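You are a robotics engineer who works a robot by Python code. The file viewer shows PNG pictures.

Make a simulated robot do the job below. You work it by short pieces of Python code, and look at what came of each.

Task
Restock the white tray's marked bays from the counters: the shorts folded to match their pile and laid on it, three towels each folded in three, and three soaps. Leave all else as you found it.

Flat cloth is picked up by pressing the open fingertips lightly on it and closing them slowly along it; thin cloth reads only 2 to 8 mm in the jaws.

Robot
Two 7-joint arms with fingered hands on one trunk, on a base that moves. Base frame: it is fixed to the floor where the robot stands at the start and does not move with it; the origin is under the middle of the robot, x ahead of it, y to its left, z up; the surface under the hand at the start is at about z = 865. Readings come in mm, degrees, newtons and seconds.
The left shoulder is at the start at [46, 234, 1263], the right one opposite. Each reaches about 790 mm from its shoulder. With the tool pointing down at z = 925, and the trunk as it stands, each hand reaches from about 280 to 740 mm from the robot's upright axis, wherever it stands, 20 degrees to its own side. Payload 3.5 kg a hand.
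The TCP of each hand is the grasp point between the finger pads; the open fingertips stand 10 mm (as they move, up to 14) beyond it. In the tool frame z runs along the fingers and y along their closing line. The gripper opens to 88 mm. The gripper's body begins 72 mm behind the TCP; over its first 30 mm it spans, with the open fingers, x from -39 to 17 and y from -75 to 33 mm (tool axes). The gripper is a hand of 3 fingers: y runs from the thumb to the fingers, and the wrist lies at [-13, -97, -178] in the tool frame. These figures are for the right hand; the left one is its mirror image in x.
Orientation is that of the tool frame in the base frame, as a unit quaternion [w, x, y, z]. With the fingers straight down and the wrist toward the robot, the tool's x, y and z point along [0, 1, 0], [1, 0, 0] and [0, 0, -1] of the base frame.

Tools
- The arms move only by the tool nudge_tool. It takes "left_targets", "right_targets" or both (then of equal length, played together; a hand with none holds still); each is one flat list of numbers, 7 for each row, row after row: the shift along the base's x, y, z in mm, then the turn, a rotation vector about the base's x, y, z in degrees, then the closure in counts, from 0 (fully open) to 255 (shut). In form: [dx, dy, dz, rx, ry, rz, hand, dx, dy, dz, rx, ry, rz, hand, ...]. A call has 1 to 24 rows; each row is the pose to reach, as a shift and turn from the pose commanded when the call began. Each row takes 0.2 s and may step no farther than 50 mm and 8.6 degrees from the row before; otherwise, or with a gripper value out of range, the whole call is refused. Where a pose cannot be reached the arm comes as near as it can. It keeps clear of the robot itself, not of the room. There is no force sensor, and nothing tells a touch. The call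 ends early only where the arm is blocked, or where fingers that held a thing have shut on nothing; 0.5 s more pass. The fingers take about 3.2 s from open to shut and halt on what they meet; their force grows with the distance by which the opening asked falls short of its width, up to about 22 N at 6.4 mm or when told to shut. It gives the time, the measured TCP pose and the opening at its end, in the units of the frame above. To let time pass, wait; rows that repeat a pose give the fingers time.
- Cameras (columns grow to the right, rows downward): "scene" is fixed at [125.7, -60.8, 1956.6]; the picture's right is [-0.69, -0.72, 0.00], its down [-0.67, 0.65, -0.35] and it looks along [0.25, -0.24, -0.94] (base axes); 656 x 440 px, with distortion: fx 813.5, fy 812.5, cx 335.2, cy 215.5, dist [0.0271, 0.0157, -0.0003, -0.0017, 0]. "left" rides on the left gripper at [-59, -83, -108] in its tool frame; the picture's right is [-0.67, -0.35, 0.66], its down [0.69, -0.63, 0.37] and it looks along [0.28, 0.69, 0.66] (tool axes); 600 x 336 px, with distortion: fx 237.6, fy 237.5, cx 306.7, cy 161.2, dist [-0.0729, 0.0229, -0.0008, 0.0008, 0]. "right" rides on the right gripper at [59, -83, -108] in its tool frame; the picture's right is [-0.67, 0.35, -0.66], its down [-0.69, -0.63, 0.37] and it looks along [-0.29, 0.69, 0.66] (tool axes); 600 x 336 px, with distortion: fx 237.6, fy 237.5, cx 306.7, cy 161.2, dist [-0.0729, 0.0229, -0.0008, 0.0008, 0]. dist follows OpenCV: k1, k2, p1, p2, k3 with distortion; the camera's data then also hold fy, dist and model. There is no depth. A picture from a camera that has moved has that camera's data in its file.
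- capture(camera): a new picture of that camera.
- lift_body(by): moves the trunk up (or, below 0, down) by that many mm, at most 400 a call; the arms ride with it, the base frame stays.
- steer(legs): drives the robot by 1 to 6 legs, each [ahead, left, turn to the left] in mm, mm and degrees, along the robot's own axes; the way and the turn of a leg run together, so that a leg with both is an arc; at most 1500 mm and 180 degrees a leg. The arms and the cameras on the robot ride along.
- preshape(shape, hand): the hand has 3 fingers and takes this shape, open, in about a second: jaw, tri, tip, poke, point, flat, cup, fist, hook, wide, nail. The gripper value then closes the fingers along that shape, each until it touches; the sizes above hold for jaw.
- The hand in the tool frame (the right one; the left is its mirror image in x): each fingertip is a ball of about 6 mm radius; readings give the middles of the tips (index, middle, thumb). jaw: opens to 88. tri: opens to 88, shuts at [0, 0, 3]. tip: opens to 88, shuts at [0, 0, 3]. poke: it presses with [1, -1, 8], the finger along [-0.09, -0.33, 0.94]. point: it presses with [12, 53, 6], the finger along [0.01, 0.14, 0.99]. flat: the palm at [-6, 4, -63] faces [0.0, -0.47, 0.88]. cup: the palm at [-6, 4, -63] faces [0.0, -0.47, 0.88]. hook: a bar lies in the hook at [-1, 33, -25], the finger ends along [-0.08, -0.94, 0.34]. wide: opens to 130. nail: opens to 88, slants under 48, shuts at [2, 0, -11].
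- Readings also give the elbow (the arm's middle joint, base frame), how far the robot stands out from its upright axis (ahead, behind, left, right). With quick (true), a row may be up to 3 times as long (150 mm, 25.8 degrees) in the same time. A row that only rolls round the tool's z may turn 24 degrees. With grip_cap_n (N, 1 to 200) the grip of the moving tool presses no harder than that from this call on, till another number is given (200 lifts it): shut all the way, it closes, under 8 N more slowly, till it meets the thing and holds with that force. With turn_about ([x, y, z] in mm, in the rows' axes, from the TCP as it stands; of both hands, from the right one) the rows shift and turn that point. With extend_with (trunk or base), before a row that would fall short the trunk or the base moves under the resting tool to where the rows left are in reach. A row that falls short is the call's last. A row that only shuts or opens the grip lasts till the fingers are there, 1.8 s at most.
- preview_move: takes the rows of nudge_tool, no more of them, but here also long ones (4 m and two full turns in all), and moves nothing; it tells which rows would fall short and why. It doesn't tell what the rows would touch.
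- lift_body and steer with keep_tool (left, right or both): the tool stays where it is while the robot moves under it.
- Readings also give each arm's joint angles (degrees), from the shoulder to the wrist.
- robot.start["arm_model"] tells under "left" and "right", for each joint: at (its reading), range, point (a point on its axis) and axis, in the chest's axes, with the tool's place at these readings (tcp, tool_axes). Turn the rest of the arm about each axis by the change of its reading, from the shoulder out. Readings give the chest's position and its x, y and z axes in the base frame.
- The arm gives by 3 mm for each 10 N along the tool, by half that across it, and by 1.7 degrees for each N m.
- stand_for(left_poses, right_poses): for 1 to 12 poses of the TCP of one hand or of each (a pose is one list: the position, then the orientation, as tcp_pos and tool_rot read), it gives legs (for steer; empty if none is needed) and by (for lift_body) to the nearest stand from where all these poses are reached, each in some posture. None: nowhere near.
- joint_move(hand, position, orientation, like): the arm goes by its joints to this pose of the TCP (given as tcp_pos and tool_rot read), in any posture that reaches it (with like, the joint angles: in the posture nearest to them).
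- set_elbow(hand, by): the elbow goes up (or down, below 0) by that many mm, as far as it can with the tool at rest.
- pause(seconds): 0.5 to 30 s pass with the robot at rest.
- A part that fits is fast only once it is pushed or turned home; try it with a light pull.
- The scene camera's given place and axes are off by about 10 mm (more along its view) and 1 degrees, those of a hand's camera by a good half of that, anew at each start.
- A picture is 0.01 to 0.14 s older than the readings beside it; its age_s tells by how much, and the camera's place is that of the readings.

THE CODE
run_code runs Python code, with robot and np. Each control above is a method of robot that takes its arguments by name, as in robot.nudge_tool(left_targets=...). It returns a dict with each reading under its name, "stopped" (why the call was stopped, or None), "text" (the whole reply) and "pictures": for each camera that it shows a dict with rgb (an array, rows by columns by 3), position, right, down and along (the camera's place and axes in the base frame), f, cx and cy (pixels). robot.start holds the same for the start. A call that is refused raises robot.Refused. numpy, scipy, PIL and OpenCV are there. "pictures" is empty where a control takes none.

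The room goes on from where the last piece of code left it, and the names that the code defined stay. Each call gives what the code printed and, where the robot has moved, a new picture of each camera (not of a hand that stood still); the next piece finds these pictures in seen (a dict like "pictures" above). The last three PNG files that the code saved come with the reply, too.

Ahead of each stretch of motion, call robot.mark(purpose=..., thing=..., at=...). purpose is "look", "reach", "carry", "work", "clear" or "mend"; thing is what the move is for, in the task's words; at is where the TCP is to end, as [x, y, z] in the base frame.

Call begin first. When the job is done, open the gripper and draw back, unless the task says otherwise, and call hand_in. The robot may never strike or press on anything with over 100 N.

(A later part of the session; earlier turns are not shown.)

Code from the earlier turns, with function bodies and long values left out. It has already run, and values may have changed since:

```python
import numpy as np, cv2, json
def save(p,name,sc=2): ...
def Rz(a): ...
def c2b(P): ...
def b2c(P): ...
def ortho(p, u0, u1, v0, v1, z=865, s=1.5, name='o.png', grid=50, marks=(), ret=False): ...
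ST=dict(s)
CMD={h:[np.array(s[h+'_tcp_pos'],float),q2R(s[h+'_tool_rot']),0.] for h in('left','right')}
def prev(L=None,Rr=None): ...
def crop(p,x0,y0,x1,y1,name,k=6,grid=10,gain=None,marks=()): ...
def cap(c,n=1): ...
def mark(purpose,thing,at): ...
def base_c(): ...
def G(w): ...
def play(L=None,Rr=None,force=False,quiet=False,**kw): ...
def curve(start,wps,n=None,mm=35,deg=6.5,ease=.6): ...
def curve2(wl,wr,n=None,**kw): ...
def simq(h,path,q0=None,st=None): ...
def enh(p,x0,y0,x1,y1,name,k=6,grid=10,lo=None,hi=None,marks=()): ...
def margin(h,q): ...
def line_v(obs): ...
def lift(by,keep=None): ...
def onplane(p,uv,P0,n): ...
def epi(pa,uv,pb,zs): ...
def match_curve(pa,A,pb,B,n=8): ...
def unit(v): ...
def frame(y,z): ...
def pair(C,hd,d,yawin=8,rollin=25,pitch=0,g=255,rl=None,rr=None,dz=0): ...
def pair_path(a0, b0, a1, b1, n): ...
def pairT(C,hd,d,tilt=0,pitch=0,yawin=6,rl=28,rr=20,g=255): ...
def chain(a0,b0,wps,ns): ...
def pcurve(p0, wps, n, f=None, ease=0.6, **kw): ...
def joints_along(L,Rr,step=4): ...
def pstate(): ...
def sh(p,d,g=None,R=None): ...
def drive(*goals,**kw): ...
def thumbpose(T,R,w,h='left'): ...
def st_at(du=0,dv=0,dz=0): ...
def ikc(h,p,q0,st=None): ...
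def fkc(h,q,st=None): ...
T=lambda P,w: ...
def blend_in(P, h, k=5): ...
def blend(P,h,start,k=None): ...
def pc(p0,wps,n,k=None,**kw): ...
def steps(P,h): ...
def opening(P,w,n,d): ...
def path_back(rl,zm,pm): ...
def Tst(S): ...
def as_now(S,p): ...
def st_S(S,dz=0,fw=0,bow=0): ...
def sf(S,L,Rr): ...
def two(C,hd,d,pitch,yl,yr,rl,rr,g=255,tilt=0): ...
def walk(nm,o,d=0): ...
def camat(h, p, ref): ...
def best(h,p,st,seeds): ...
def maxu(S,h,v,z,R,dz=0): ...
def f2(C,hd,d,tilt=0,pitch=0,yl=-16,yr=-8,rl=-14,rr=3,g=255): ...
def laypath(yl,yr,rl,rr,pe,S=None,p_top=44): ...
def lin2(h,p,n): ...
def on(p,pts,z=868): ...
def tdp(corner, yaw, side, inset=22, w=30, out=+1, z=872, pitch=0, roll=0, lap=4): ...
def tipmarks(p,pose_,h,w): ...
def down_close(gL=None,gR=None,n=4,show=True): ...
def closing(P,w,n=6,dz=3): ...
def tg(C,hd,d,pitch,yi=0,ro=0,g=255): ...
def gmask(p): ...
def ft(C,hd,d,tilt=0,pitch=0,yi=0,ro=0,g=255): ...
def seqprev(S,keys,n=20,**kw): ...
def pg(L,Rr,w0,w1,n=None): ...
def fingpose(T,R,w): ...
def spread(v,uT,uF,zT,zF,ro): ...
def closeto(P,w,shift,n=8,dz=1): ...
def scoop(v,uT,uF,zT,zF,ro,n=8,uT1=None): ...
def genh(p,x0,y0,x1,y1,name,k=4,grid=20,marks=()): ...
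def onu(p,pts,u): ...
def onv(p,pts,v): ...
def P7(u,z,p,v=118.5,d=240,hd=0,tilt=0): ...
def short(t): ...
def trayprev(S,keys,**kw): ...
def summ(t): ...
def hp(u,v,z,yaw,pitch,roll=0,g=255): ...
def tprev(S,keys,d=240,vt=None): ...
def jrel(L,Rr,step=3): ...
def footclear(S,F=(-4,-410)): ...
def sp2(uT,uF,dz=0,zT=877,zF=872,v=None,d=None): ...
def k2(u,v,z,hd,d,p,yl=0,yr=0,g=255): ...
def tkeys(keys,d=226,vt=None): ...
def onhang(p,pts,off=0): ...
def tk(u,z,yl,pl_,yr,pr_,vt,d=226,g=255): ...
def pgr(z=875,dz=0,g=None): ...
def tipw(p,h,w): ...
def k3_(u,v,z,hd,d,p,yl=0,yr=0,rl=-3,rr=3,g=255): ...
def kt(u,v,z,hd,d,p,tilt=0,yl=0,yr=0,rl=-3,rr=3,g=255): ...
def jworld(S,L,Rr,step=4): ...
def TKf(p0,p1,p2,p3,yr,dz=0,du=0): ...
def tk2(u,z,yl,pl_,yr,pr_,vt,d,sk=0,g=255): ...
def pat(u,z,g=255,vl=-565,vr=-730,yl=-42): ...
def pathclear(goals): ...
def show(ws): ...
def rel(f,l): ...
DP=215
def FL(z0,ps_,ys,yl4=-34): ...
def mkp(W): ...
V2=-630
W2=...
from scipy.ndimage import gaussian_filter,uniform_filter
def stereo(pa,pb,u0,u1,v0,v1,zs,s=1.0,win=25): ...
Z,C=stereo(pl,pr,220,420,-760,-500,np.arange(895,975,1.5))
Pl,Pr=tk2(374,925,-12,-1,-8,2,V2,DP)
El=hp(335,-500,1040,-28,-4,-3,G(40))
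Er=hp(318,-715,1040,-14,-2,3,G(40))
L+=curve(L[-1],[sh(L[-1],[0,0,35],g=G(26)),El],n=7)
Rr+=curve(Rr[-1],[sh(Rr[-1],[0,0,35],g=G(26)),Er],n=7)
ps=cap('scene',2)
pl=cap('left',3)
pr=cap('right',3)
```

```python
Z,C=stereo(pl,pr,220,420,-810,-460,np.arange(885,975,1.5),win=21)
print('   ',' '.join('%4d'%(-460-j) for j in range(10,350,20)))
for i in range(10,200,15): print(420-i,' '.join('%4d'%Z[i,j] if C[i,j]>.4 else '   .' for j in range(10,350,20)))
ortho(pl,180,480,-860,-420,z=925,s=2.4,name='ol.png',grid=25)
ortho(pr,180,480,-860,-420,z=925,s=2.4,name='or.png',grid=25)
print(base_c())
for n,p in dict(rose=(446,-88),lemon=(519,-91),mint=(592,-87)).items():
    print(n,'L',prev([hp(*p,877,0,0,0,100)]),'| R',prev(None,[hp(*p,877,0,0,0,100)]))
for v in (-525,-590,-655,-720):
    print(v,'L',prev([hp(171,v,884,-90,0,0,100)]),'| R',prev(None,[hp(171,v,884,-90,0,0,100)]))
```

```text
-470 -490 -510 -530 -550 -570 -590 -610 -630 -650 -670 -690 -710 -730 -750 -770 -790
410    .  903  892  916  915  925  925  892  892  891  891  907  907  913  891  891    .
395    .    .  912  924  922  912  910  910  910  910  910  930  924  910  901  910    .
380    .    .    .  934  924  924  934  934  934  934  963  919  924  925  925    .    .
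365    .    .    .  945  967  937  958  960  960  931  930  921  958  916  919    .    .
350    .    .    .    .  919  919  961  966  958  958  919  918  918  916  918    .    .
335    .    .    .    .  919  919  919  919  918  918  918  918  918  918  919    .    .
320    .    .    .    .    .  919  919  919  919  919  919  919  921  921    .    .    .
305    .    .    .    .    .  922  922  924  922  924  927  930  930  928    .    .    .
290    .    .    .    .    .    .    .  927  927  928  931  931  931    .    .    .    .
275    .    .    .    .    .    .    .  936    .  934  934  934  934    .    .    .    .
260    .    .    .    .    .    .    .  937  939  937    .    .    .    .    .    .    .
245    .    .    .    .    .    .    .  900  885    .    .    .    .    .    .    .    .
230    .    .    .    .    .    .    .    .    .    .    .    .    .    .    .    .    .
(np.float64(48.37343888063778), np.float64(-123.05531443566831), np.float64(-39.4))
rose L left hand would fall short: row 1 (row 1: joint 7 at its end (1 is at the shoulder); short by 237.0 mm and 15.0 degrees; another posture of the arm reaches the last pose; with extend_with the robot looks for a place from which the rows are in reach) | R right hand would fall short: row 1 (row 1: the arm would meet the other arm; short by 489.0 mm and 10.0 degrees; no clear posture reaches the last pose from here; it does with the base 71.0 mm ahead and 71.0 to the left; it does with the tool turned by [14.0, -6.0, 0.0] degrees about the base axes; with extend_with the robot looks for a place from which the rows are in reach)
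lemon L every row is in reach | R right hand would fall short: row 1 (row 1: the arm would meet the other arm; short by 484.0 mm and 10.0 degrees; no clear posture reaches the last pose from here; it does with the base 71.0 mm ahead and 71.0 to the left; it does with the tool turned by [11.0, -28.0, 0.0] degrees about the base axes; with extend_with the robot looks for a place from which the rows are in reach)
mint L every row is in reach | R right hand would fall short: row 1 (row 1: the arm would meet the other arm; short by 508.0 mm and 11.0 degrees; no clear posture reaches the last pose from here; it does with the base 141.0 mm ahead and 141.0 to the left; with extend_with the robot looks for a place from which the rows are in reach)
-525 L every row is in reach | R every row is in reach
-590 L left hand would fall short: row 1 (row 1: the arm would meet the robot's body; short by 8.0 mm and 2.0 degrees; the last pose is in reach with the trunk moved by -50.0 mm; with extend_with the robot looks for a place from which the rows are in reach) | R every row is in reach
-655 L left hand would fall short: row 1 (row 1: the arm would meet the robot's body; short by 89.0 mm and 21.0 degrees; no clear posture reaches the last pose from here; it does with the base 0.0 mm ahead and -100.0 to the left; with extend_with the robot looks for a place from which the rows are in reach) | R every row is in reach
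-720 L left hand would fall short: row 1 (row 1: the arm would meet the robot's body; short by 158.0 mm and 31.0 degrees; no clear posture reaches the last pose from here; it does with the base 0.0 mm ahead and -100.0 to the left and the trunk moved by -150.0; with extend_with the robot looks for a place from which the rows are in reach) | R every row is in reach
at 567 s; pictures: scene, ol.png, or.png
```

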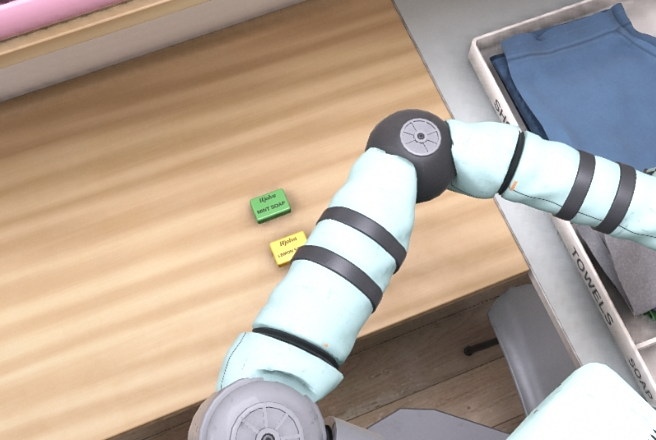

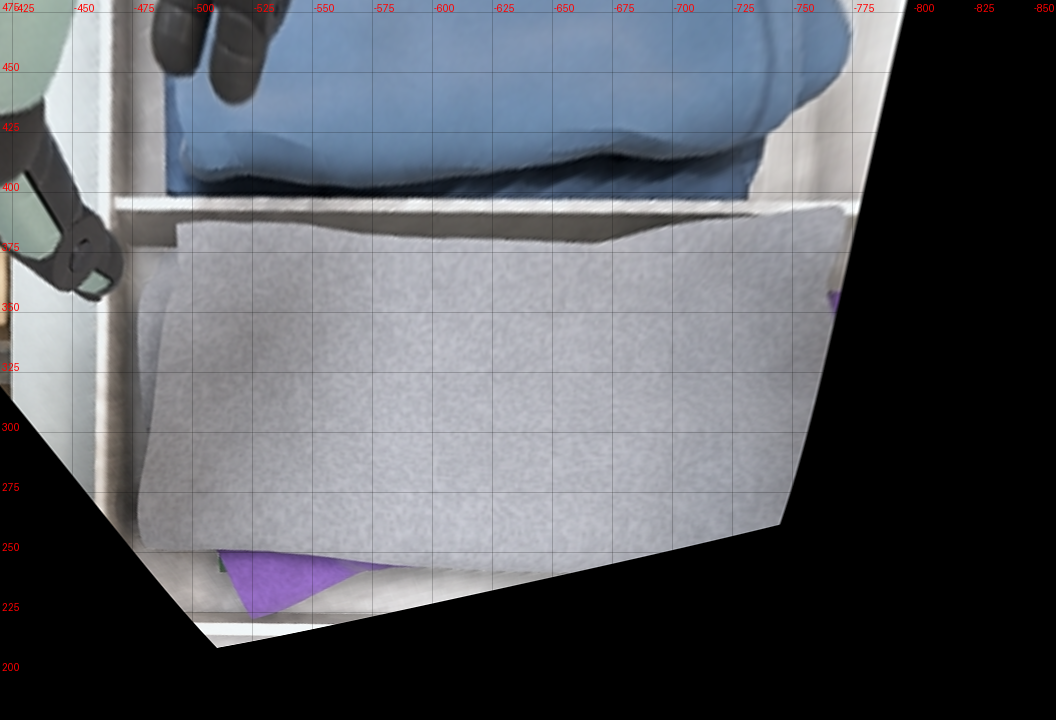

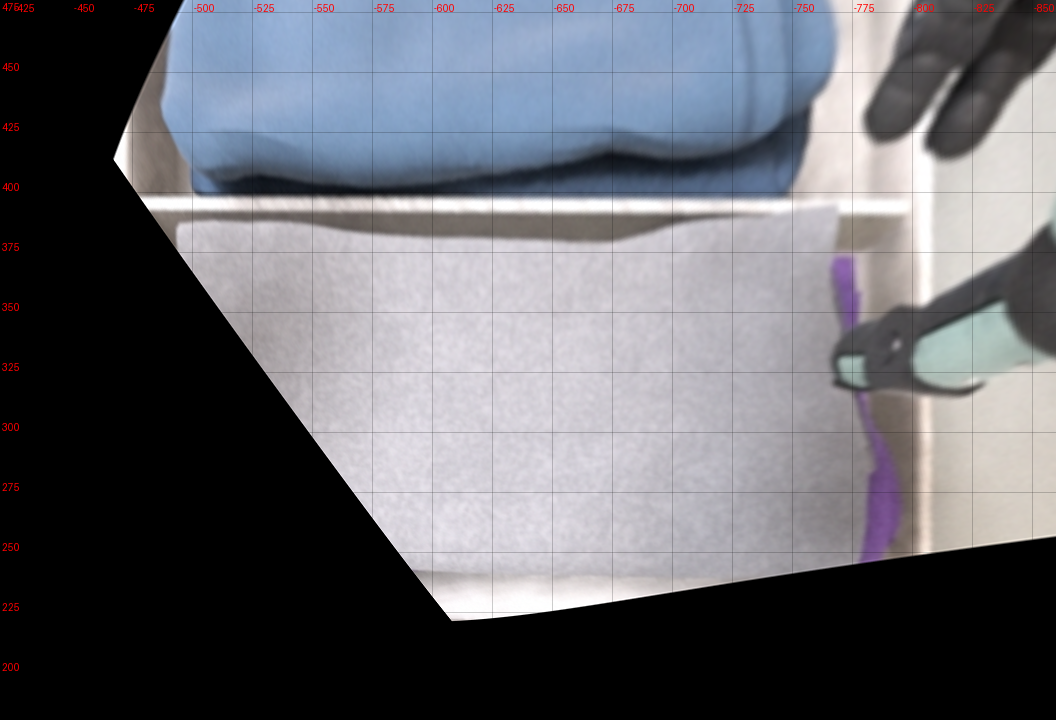

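```python
def chk(S):
    b=S;a=np.radians(S[2]);rest=hp(S[0]+400*np.cos(a)-330*np.sin(a),S[1]+400*np.sin(a)+330*np.cos(a),1060,S[2]+5,5,0,G(40))
    path=[hp(470,-330,1000,-25,0,0),hp(592,-87,930,0,0,0),hp(592,-87,877,0,0,0),hp(519,-91,877,0,0,0),hp(446,-88,877,0,0,0),hp(430,-200,980,-15,0,0),hp(330,-450,1000,-55,0,0),hp(171,-720,960,-90,0,0),hp(171,-720,884,-90,0,0),hp(171,-640,884,-90,0,0),hp(171,-560,884,-90,0,0),hp(171,-560,960,-90,0,0)]
    Rr=[as_now(S,p) for p in path];L=[as_now(S,rest)]*len(Rr)
    Q=simq('right',curve(CMD['right'],Rr,n=80));q=np.array([x[0] for x in Q])
    print(S,pathclear([S])[-1][1:],prev(L,Rr)[:150],q.min(0).astype(int),q.max(0).astype(int),max(x[1] for x in Q))
for S in [(100,-105,-25),(110,-100,-20),(120,-90,-20),(110,-80,-15),(100,-60,-12)]: chk(S)
```

```text
(100, -105, -25) (101, 59, 67) right hand would fall short: row 12 (row 12: joint 4, 7 at its end (1 is at the shoulder); short by 42.0 mm and 0.0 degrees; another posture of the ar [ -15  -11 -146   53   45 -163   22] [120 108   7 143 107 -47 171] 19
(110, -100, -20) (111, 58, 78) right hand would fall short: row 7, 8, 9, 10, 11, 12 (row 7: joint 4, 7 at its end (1 is at the shoulder); short by 113.0 mm and 16.0 degrees; the las [ -28   -1  -98   66   35 -163   22] [ 88  74  27 143 107 -47 171] 32
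(120, -90, -20) (124, 48, 88) right hand would fall short: row 7, 8, 9, 10, 11, 12 (row 7: joint 4 at its end (1 is at the shoulder); short by 111.0 mm and 16.0 degrees; the last p [ -65    1 -146   71   39 -122   22] [122 126  25 143 107 -47 171] 28
(110, -80, -15) (130, 69, 106) right hand would fall short: row 7, 8, 9, 10, 11, 12 (row 7: joint 4 at its end (1 is at the shoulder); short by 144.0 mm and 21.0 degrees; the last p [  74    8 -146   76   37 -122   23] [122 136 -83 143 106 -47 171] 34
(100, -60, -12) (145, 86, 131) right hand would fall short: row 7, 8, 9, 10, 11, 12 (row 7: joint 4 at its end (1 is at the shoulder); short by 156.0 mm and 23.0 degrees; the last p [ -65   14 -146   79   36 -119   23] [122 139  26 143 106 -47 171] 28
at 567 s; pictures: scene
```

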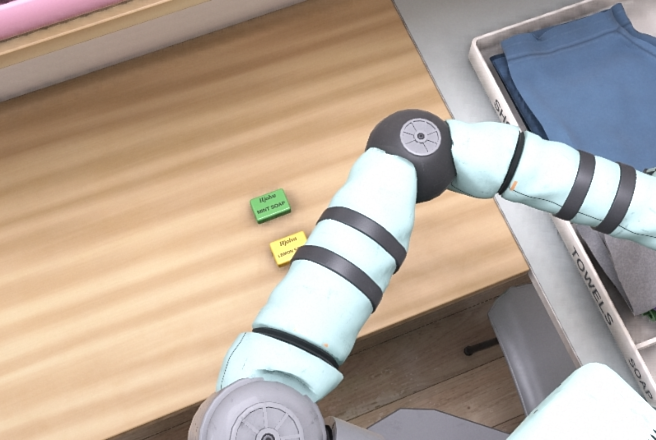

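```python
def chk(S,vs=(-738,-674,-610)):
    a=np.radians(S[2]);rest=hp(S[0]+400*np.cos(a)-330*np.sin(a),S[1]+400*np.sin(a)+330*np.cos(a),1060,S[2]+5,5,0,G(40))
    path=[hp(520,-330,1000,-20,0,0),hp(592,-87,930,0,0,0),hp(592,-87,877,0,0,0),hp(519,-91,877,0,0,0),hp(446,-88,877,0,0,0),hp(470,-220,960,-15,0,0),hp(410,-480,985,-48,0,0),hp(260,-660,975,-78,0,0),hp(171,vs[0],935,-90,0,0),hp(171,vs[0],884,-90,0,0),hp(171,vs[1],884,-90,0,0),hp(171,vs[2],884,-90,0,0),hp(171,vs[2],950,-90,0,0)]
    Rr=[as_now(S,p) for p in path];L=[as_now(S,rest)]*len(Rr)
    Q=simq('right',curve(CMD['right'],Rr,n=80));q=np.array([x[0] for x in Q])
    print(S,pathclear([S])[-1][1:],prev(L,Rr)[:150],q.min(0).astype(int),q.max(0).astype(int),max(x[1] for x in Q),Q[-1][0],Q[-1][2])
for S in [(100,-105,-25),(95,-105,-27),(90,-100,-26),(105,-100,-30),(110,-95,-33)]: chk(S)
```

```text
(100, -105, -25) (101, 59, 67) every row is in reach [  43  -11 -108   53   50  -98   21] [ 91 105 -82 142 108 -47 171] 0 [ 49. 101. -85. 142.  64. -97. 167.] [-220. -592. 1299.]
(95, -105, -27) (97, 61, 65) every row is in reach [  52  -15 -108   48   52  -98   21] [ 92 101 -82 140 108 -48 171] 0 [ 58.  98. -92. 140.  65. -98. 167.] [-202. -603. 1295.]
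(90, -100, -26) (101, 68, 71) every row is in reach [  53  -13 -108   48   52  -96   21] [ 91 102 -82 140 108 -47 171] 0 [ 60.  98. -95. 140.  65. -96. 166.] [-204. -601. 1299.]
(105, -100, -30) (104, 47, 68) right hand would fall short: row 3 (row 3: the arm would meet the robot's body; short by 18.0 mm and 0.0 degrees; another posture of the arm reaches t [  62  -16 -106   50   52  -95   21] [ 92  98 -82 139 108 -48 170] 0 [  70.   95. -104.  139.   64.  -95.  165.] [-185. -609. 1301.]
(110, -95, -33) (107, 38, 71) right hand would fall short: row 3 (row 3: the arm would meet the robot's body; short by 44.0 mm and 0.0 degrees; another posture of the arm reaches t [  63  -18 -105   47   53  -94   21] [ 93  95 -82 136 108 -48 167] 0 [  71.   93. -103.  136.   65.  -94.  162.] [-171. -615. 1297.]
at 567 s; pictures: scene
```

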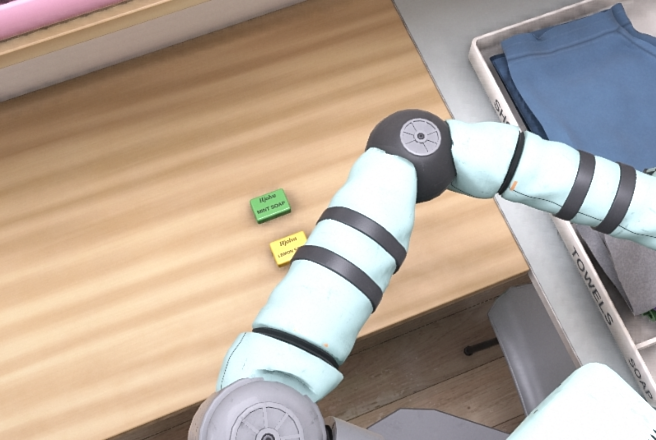

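```python
ps=cap('scene',3)
S=(90,-98,-25)
a=np.radians(S[2]);cor=[np.array(S[:2])+Rz(a)[:2,:2]@np.array(c) for c in [(228,-200),(228,200),(0,-200),(114,-200),(228,0)]]
print(np.round(cor),on(ps,[(468,350),(497,343)],25))
ortho(ps,-50,650,-700,0,z=25,s=1.4,name='o.png',marks=cor)
crop(ps,230,170,350,330,'c.png',k=6)
```

```text
[[ 212. -376.]
 [ 381.  -13.]
 [   5. -279.]
 [ 109. -327.]
 [ 297. -194.]] [[ 414.2 -455.9   25. ]
 [ 403.9 -527.9   25. ]]
at 567 s; pictures: o.png, c.png
```

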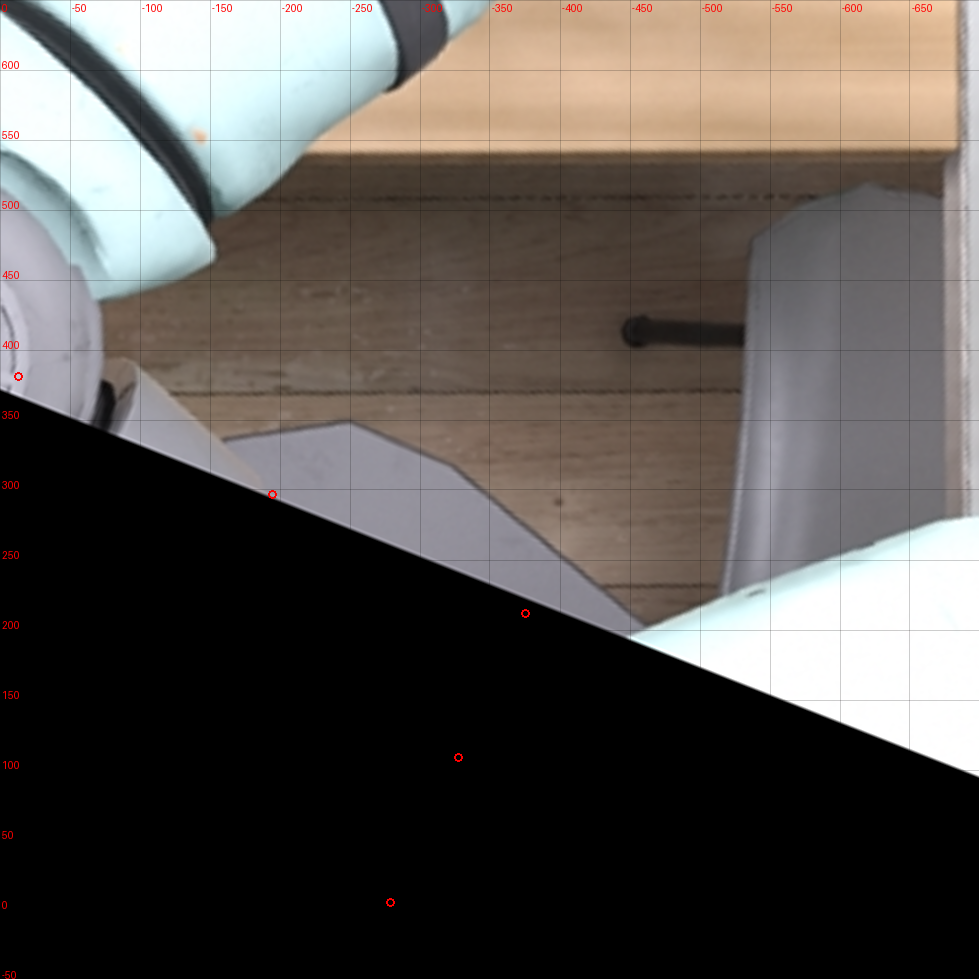

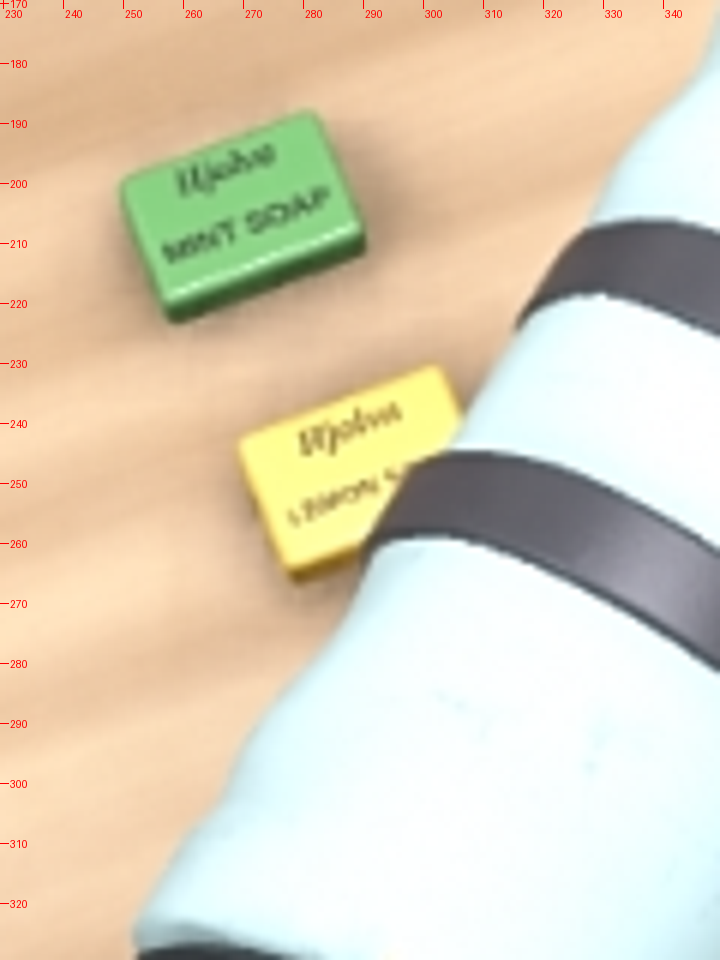

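```python
mark('reach','rose soap',c2b([446,-88,877]))
r=drive(S)
w=56
rest=hp(560,200,1030,0,8,0,G(38))
A=hp(444,-90,930,0,1,0,G(w))
L,Rr=curve2([hp(560,-90,1045,-8,4,0,G(38)),rest],[hp(505,-330,1020,0,0,0,G(w)),hp(455,-130,965,0,1,0,G(w)),A],n=17)
print(prev(L,Rr));jworld(base_c(),L,Rr,step=6)
play(L,Rr)
pr=cap('right',3);save(pr,'r.png');ps=cap('scene',2)
Pg=hp(446,-88,877.5,0,1,0,G(w))
ortho(pr,400,640,-170,-10,z=881,s=4,name='o.png',grid=20,marks=[t[:2] for t in tipw(Pg,'right',w)])
```

```text
drive [[22.0, 43.0, 14.0]] -> [ 90.8 -98.2 -25.1] None
t=569.7 left c=[ 460.1 -393.7 1039.5] err=[0. 0. 0.] 0.0deg w=38.2 q=[93, 13, -79, 86, 91, -108, 140]
   right c=[ 496.8 -606.3 1039.3] err=[0. 0. 0.] 0.0deg w=38.8 q=[79, 70, -82, 84, 109, -49, 18]
every row is in reach
l 0 [  92   16  -79   89   90 -109  141] 0 tcp [ 469. -377. 1040.] elb [ 488.  -69. 1253.] wr [ 389. -337. 1222.]
l 5 [  86   47  -81  120   87 -110  145] 0 tcp [ 533. -214. 1045.] elb [ 535.   88. 1270.] wr [ 439. -179. 1222.]
l 11 [ 15  87 -20 143  68 -96 114] 0 tcp [ 570.   50. 1041.] elb [ 397.  350. 1227.] wr [ 457.   70. 1207.]
l 16 [-50  75  37 138  57 -68  83] 0 tcp [ 560.  200. 1030.] elb [ 234.  412. 1228.] wr [ 439.  213. 1192.]
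r 0 [ 80  69 -83  86 107 -48  22] 0 tcp [ 500. -590. 1039.] elb [ 127. -618. 1282.] wr [ 407. -610. 1221.]
r 5 [ 87  58 -89 104  79 -54  67] 0 tcp [ 514. -433. 1031.] elb [ 185. -592. 1289.] wr [ 419. -447. 1207.]
r 11 [ 91  26 -92 112  68 -83 117] 0 tcp [ 474. -199.  992.] elb [ 300. -474. 1257.] wr [ 376. -213. 1165.]
r 16 [ 88   4 -96 101  64 -91 131] 0 tcp [444. -90. 930.] elb [ 327. -372. 1207.] wr [ 347. -104. 1106.]
t=574.6 left c=[ 559.4  200.6 1030.4] err=[-0.6  0.6  0.4] 0.3deg w=37.5 q=[14, 133, -56, 142, 17, -40, 139]
   right c=[443.5 -89.6 930.1] err=[-0.5  0.4  0.1] 0.3deg w=55.8 q=[87, 4, -95, 102, 65, -93, 131]
at 575 s; pictures: scene, right, left, r.png, o.png
```

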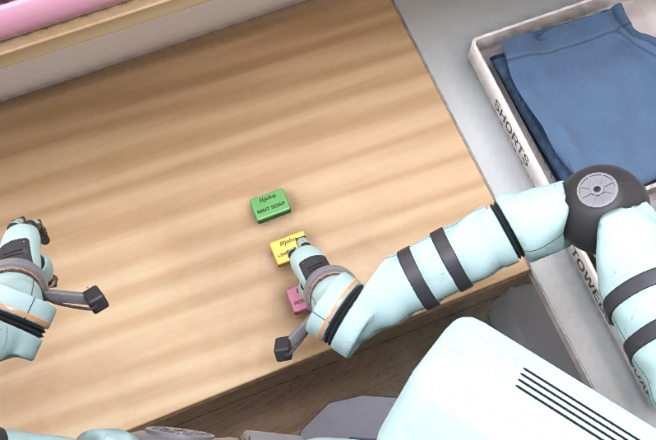

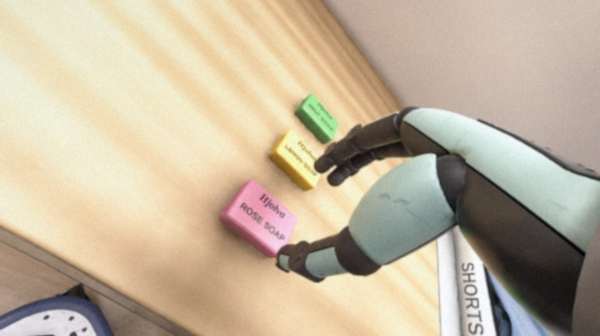

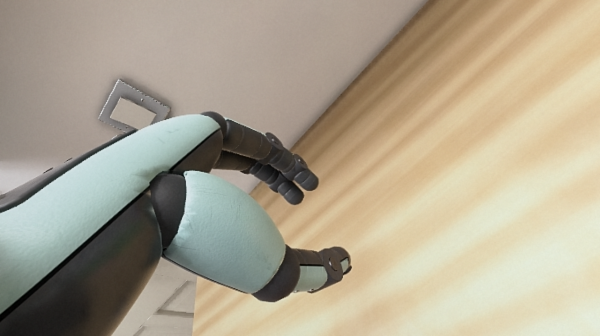

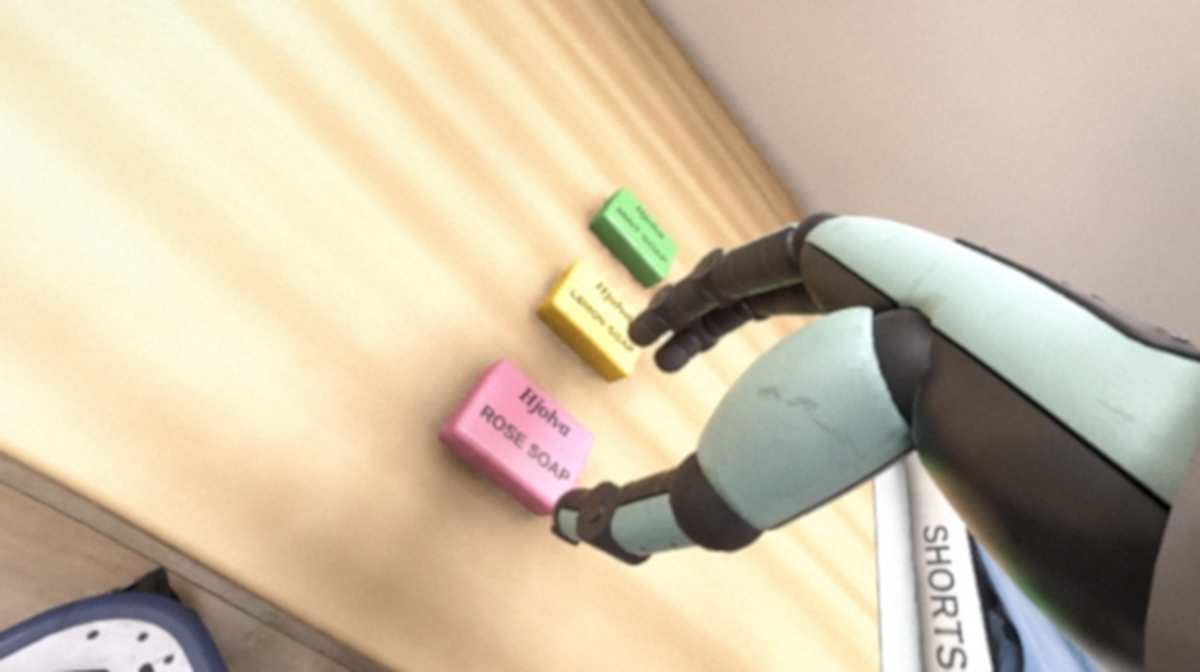

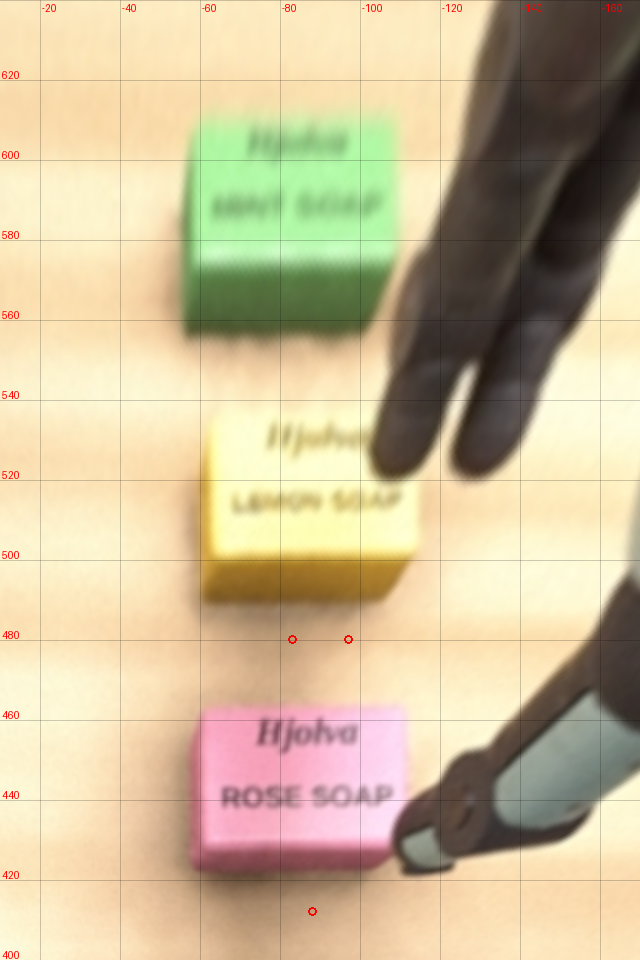

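```python
Pg=hp(446,-85,877.5,0.5,1,0,G(w))
Rr=curve(CMD['right'],[sh(Pg,[0,0,14]),Pg],n=5)
mark('reach','rose soap',Pg[0])
play(None,Rr,quiet=True)
play(None,[sh(Pg,[0,0,0],g=255)],grip_cap_n=9)
print(ST['right_fingertips'])
def to_bay(P,v,z=940):
    c=b2c(P[0])
    return curve(P,[sh(P,[0,-2,35]),hp(min(c[0],520)+12,-215,965,-10,1,0),hp(425,-470,985,-40,1,0),hp(280,min(-650,v-10) if v>-700 else -675,988,-72,1,0),hp(185,v,975,-88,1,0),hp(171,v,z,-90,1,0)],n=24)
Rr=to_bay(CMD['right'],-738)
print(len(Rr),prev(None,Rr));jworld(base_c(),None,Rr,step=4)
if 28<ST['right_grip_width']<42:
    mark('carry','rose soap',c2b([171,-738,884]))
    play(None,Rr)
    pr=cap('right',3);save(pr,'r.png')
    ortho(pr,100,280,-860,-620,z=908,s=4,name='o.png',grid=20)
    ortho(pr,100,280,-860,-620,z=872,s=4,name='o2.png',grid=20)
```

```text
t=577.7 left c=[ 559.5  200.7 1030.3] err=[-0.5  0.7  0.3] 0.3deg w=37.5 q=[14, 133, -56, 142, 17, -40, 139]
   right c=[445.4 -84.9 877.8] err=[-0.6  0.1  0.3] 0.5deg w=31.0 q=[82, 0, -100, 95, 57, -87, 129]
[[5.6, 19.4, 3.5], [-8.3, 21.2, 3.4], [-0.3, -23.2, 2.3]]
24 every row is in reach
r 0 [ 84   2 -99  97  59 -88 129] 0 tcp [446. -86. 896.] elb [ 322. -363. 1184.] wr [ 347.  -99. 1072.]
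r 3 [ 88  10 -95 106  66 -93 133] 0 tcp [ 450. -124.  942.] elb [ 323. -398. 1217.] wr [ 348. -129. 1119.]
r 7 [ 88  36 -95 118  67 -91 133] 0 tcp [ 457. -282.  973.] elb [ 268. -516. 1257.] wr [ 360. -265. 1152.]
r 11 [ 85  61 -97 122  67 -86 132] 0 tcp [ 429. -458.  985.] elb [ 167. -597. 1284.] wr [ 342. -404. 1161.]
r 15 [ 80  84 -99 122  66 -80 131] 0 tcp [ 343. -611.  988.] elb [  50. -626. 1305.] wr [ 281. -529. 1163.]
r 19 [  75  101 -102  119   65  -72  131] 0 tcp [ 226. -714.  985.] elb [ -38. -615. 1324.] wr [ 199. -616. 1161.]
r 23 [  69  102 -106  115   58  -67  140] 0 tcp [ 171. -738.  940.] elb [ -48. -614. 1318.] wr [ 159. -640. 1120.]
t=583.6 left c=[ 558.9  199.2 1030.4] err=[-1.1 -0.8  0.4] 0.2deg w=37.5 q=[14, 132, -56, 141, 17, -40, 139]
   right c=[ 171.2 -737.5  940.4] err=[0.2 0.5 0.4] 0.3deg w=31.0 q=[66, 102, -103, 116, 59, -69, 140]
at 584 s; pictures: scene, right, r.png, o.png, o2.png
```

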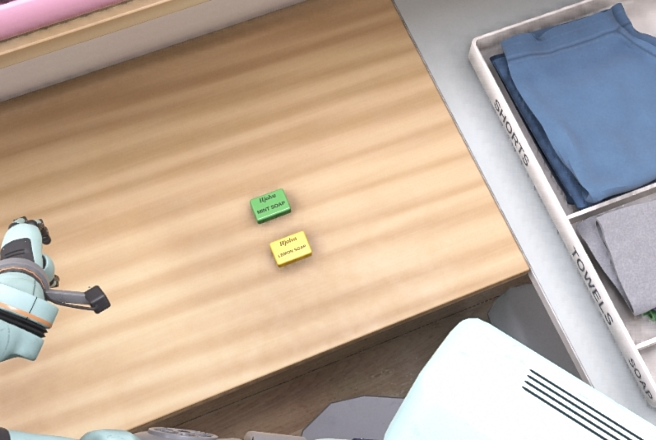

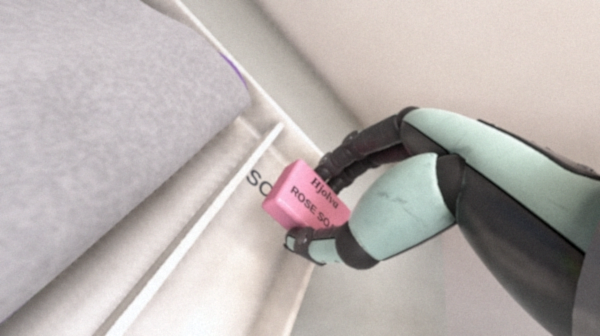

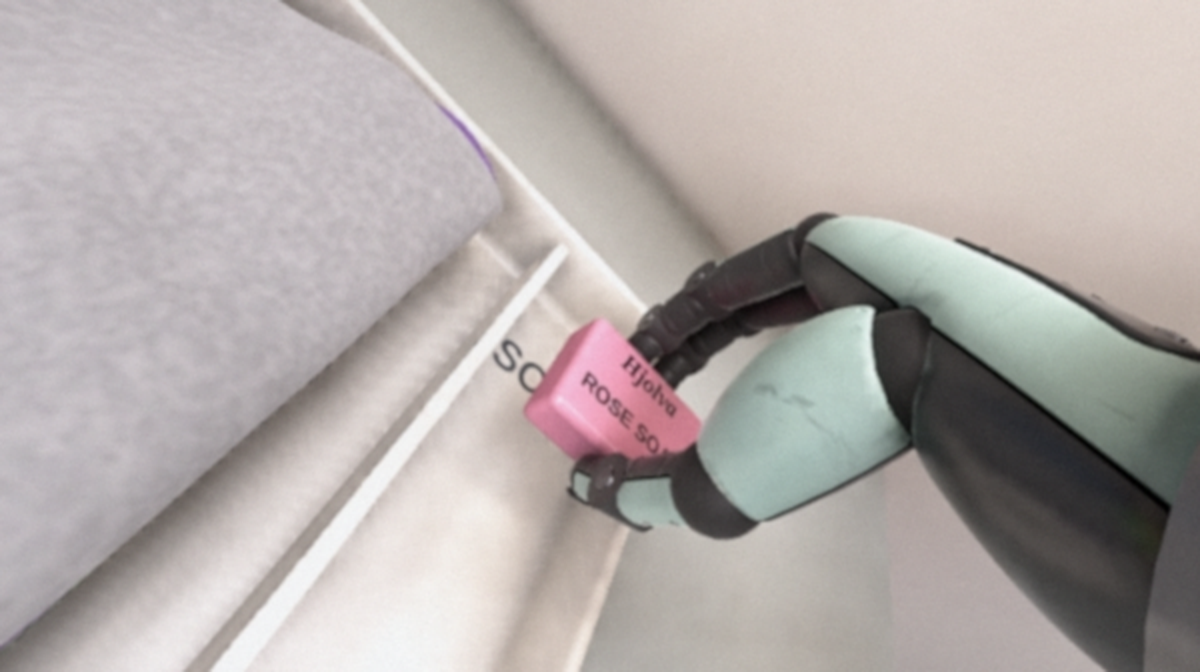

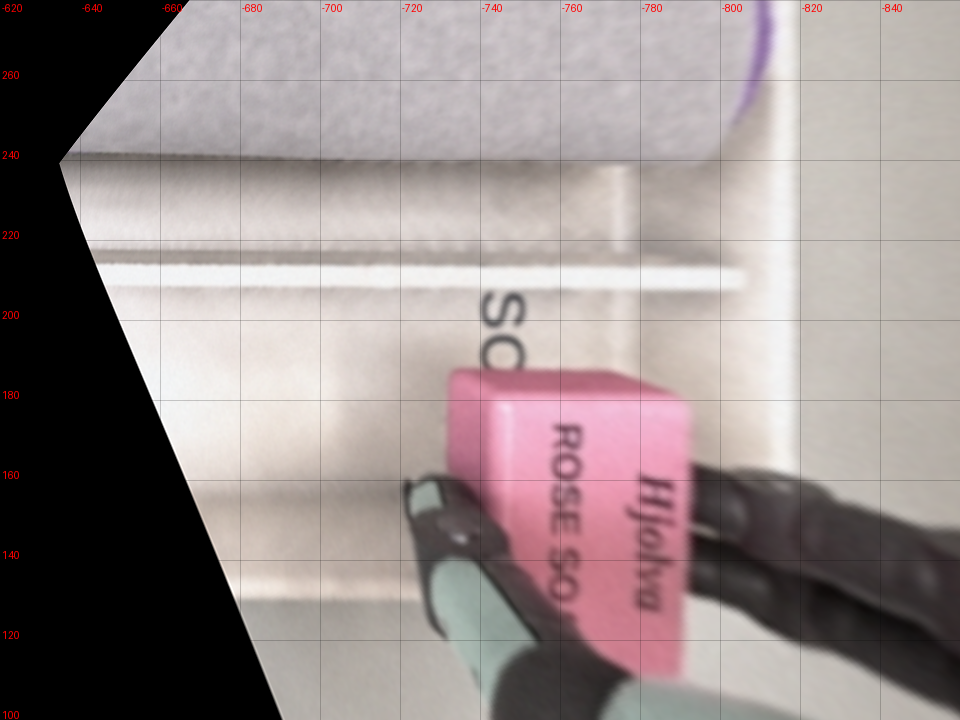

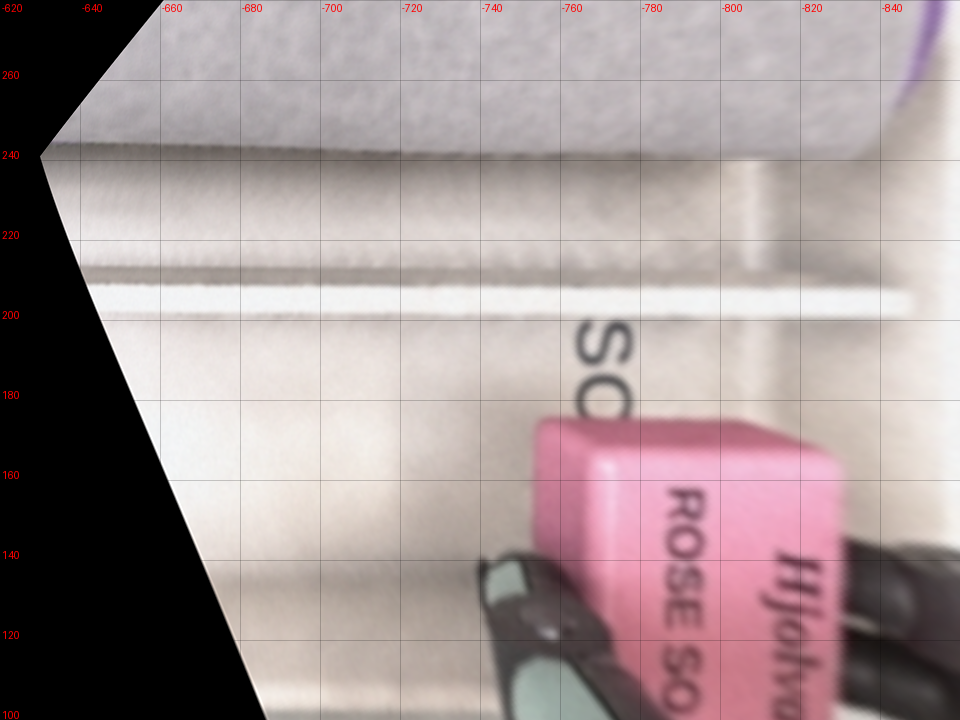

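```python
def place(v,u=174.5,yaw=-90):
    Pp=hp(u,v,883.5,yaw,1,0)
    play(None,curve(CMD['right'],[sh(Pp,[0,0,30]),Pp],n=6)+[Pp])
    print('err z',ST['right_tcp_pos'][2]-883.5)
    return Pp
def leave(Pp,to):
    o=sh(Pp,[0,0,0],g=G(47));v=b2c(Pp[0])[1]
    play(None,[o],quiet=True)
    A=sh(to,[-2,-4,45])
    return curve(o,[sh(o,[0,0,45]),hp(200,v-5 if v>-700 else v+12,978,-85,1,0,G(50)),hp(290,-660,988,-70,1,0,G(w)),hp(440,-470,985,-38,1,0,G(w)),hp(b2c(to[0])[0]-5,-200,955,-8,1,0,G(w)),A],n=23)
Pp=place(-738)
Pg=hp(518.5,-88.5,877.5,1,1,0,G(w))
mark('clear','rose soap',sh(Pp,[0,0,60])[0])
Rr=leave(Pp,Pg)
play(None,Rr[:5],quiet=True) if False else None
mark('reach','lemon soap',Pg[0])
play(None,Rr)
pr=cap('right',3);save(pr,'r.png')
ortho(pr,460,640,-170,-10,z=881,s=4,name='o.png',grid=20,marks=[t[:2] for t in tipw(Pg,'right',w)])
```

```text
t=585.1 left c=[ 559.   199.1 1030.5] err=[-1.  -0.9  0.5] 0.2deg w=37.5 q=[14, 133, -56, 141, 17, -40, 139]
   right c=[ 173.8 -737.8  883.8] err=[-0.7  0.2  0.3] 0.3deg w=31.0 q=[64, 94, -109, 110, 51, -65, 148]
err z 0.2999999999999545
t=592.0 left c=[ 559.6  200.4 1030. ] err=[-0.4  0.4  0. ] 0.3deg w=37.5 q=[14, 133, -56, 142, 17, -40, 139]
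   right c=[516.2 -92.5 922.8] err=[-0.3 -0.   0.3] 0.3deg w=55.5 q=[86, 2, -93, 85, 62, -79, 114]
at 592 s; pictures: scene, right, r.png, o.png
```

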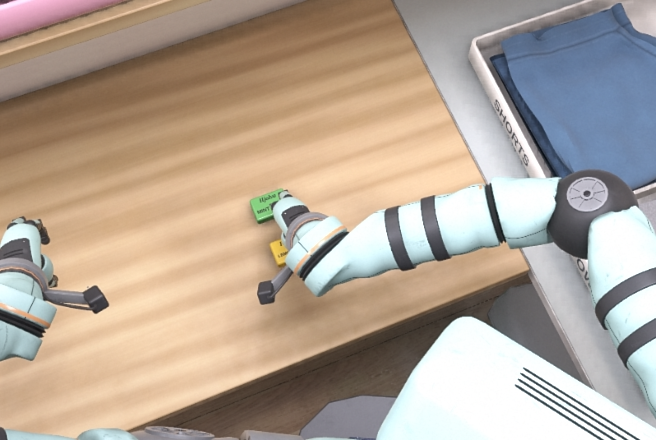

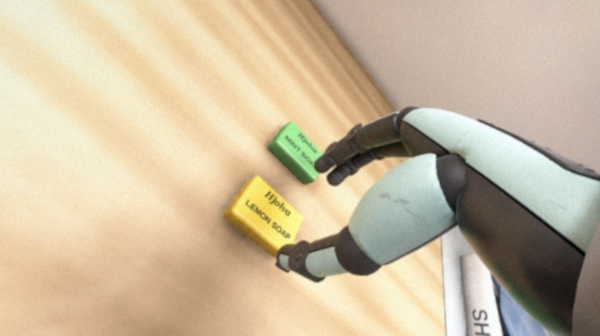

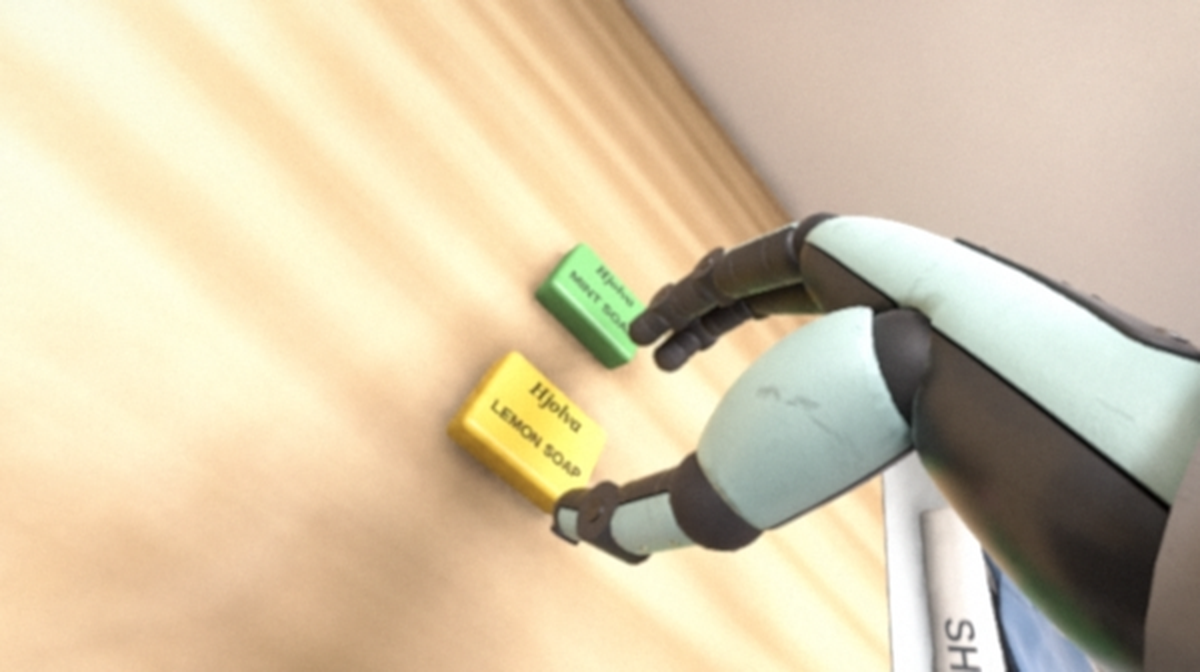

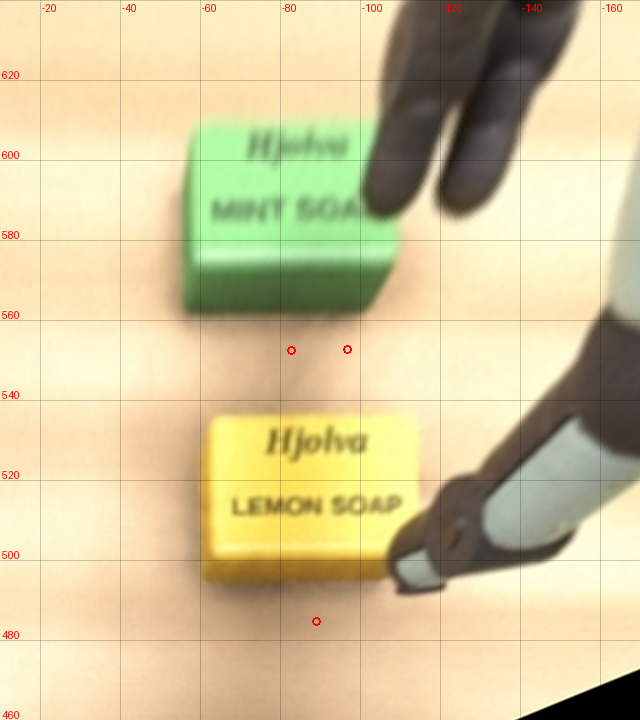

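```python
Pg=hp(518.5,-87.5,877.5,1,1,0,G(w))
mark('reach','lemon soap',Pg[0])
play(None,curve(CMD['right'],[sh(Pg,[0,0,14]),Pg],n=5),quiet=True)
play(None,[sh(Pg,[0,0,0],g=255)],grip_cap_n=9)
def to_bay(P,v,z=940):
    c=b2c(P[0])
    return curve(P,[sh(P,[0,-2,35]),hp(c[0]-5,-215,965,-10,1,0),hp(435,-470,985,-38,1,0),hp(295,min(v+30,-620),988,-68,1,0),hp(190,v-2,975,-87,1,0),hp(174.5,v,z,-90,1,0)],n=23)
Rr=to_bay(CMD['right'],-672)
print(len(Rr),prev(None,Rr));jworld(base_c(),None,Rr,step=6)
if 28<ST['right_grip_width']<42:
    mark('carry','lemon soap',c2b([174.5,-672,884]))
    play(None,Rr)
    pr=cap('right',3);save(pr,'r.png')
    ortho(pr,100,280,-830,-590,z=887,s=4,name='o.png',grid=20)
```

```text
t=595.2 left c=[ 559.6  200.4 1030. ] err=[-0.4  0.4  0. ] 0.3deg w=37.5 q=[14, 133, -56, 142, 17, -40, 139]
   right c=[518.2 -87.4 878. ] err=[-0.3  0.1  0.5] 0.3deg w=31.0 q=[81, -2, -96, 78, 56, -75, 112]
23 every row is in reach
r 0 [ 83   0 -95  81  58 -76 112] 0 tcp [519. -88. 896.] elb [ 322. -353. 1177.] wr [ 417. -103. 1071.]
r 5 [ 87  22 -91 101  66 -85 119] 0 tcp [ 514. -210.  964.] elb [ 304. -456. 1230.] wr [ 414. -207. 1140.]
r 11 [ 82  61 -93 120  66 -85 127] 0 tcp [ 440. -461.  985.] elb [ 165. -599. 1272.] wr [ 351. -410. 1161.]
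r 17 [ 74  94 -97 126  66 -81 135] 0 tcp [ 276. -649.  988.] elb [  -3. -624. 1310.] wr [ 232. -555. 1160.]
r 22 [  66  101 -103  128   59  -81  154] 0 tcp [ 175. -672.  940.] elb [ -44. -616. 1312.] wr [ 163. -571. 1118.]
t=600.9 left c=[ 559.   199.3 1030.4] err=[-1.  -0.7  0.4] 0.2deg w=37.5 q=[14, 133, -56, 142, 17, -39, 139]
   right c=[ 174.4 -672.1  940.6] err=[-0.1 -0.1  0.6] 0.2deg w=29.0 q=[62, 101, -98, 129, 60, -83, 154]
at 601 s; pictures: scene, right, r.png, o.png
```

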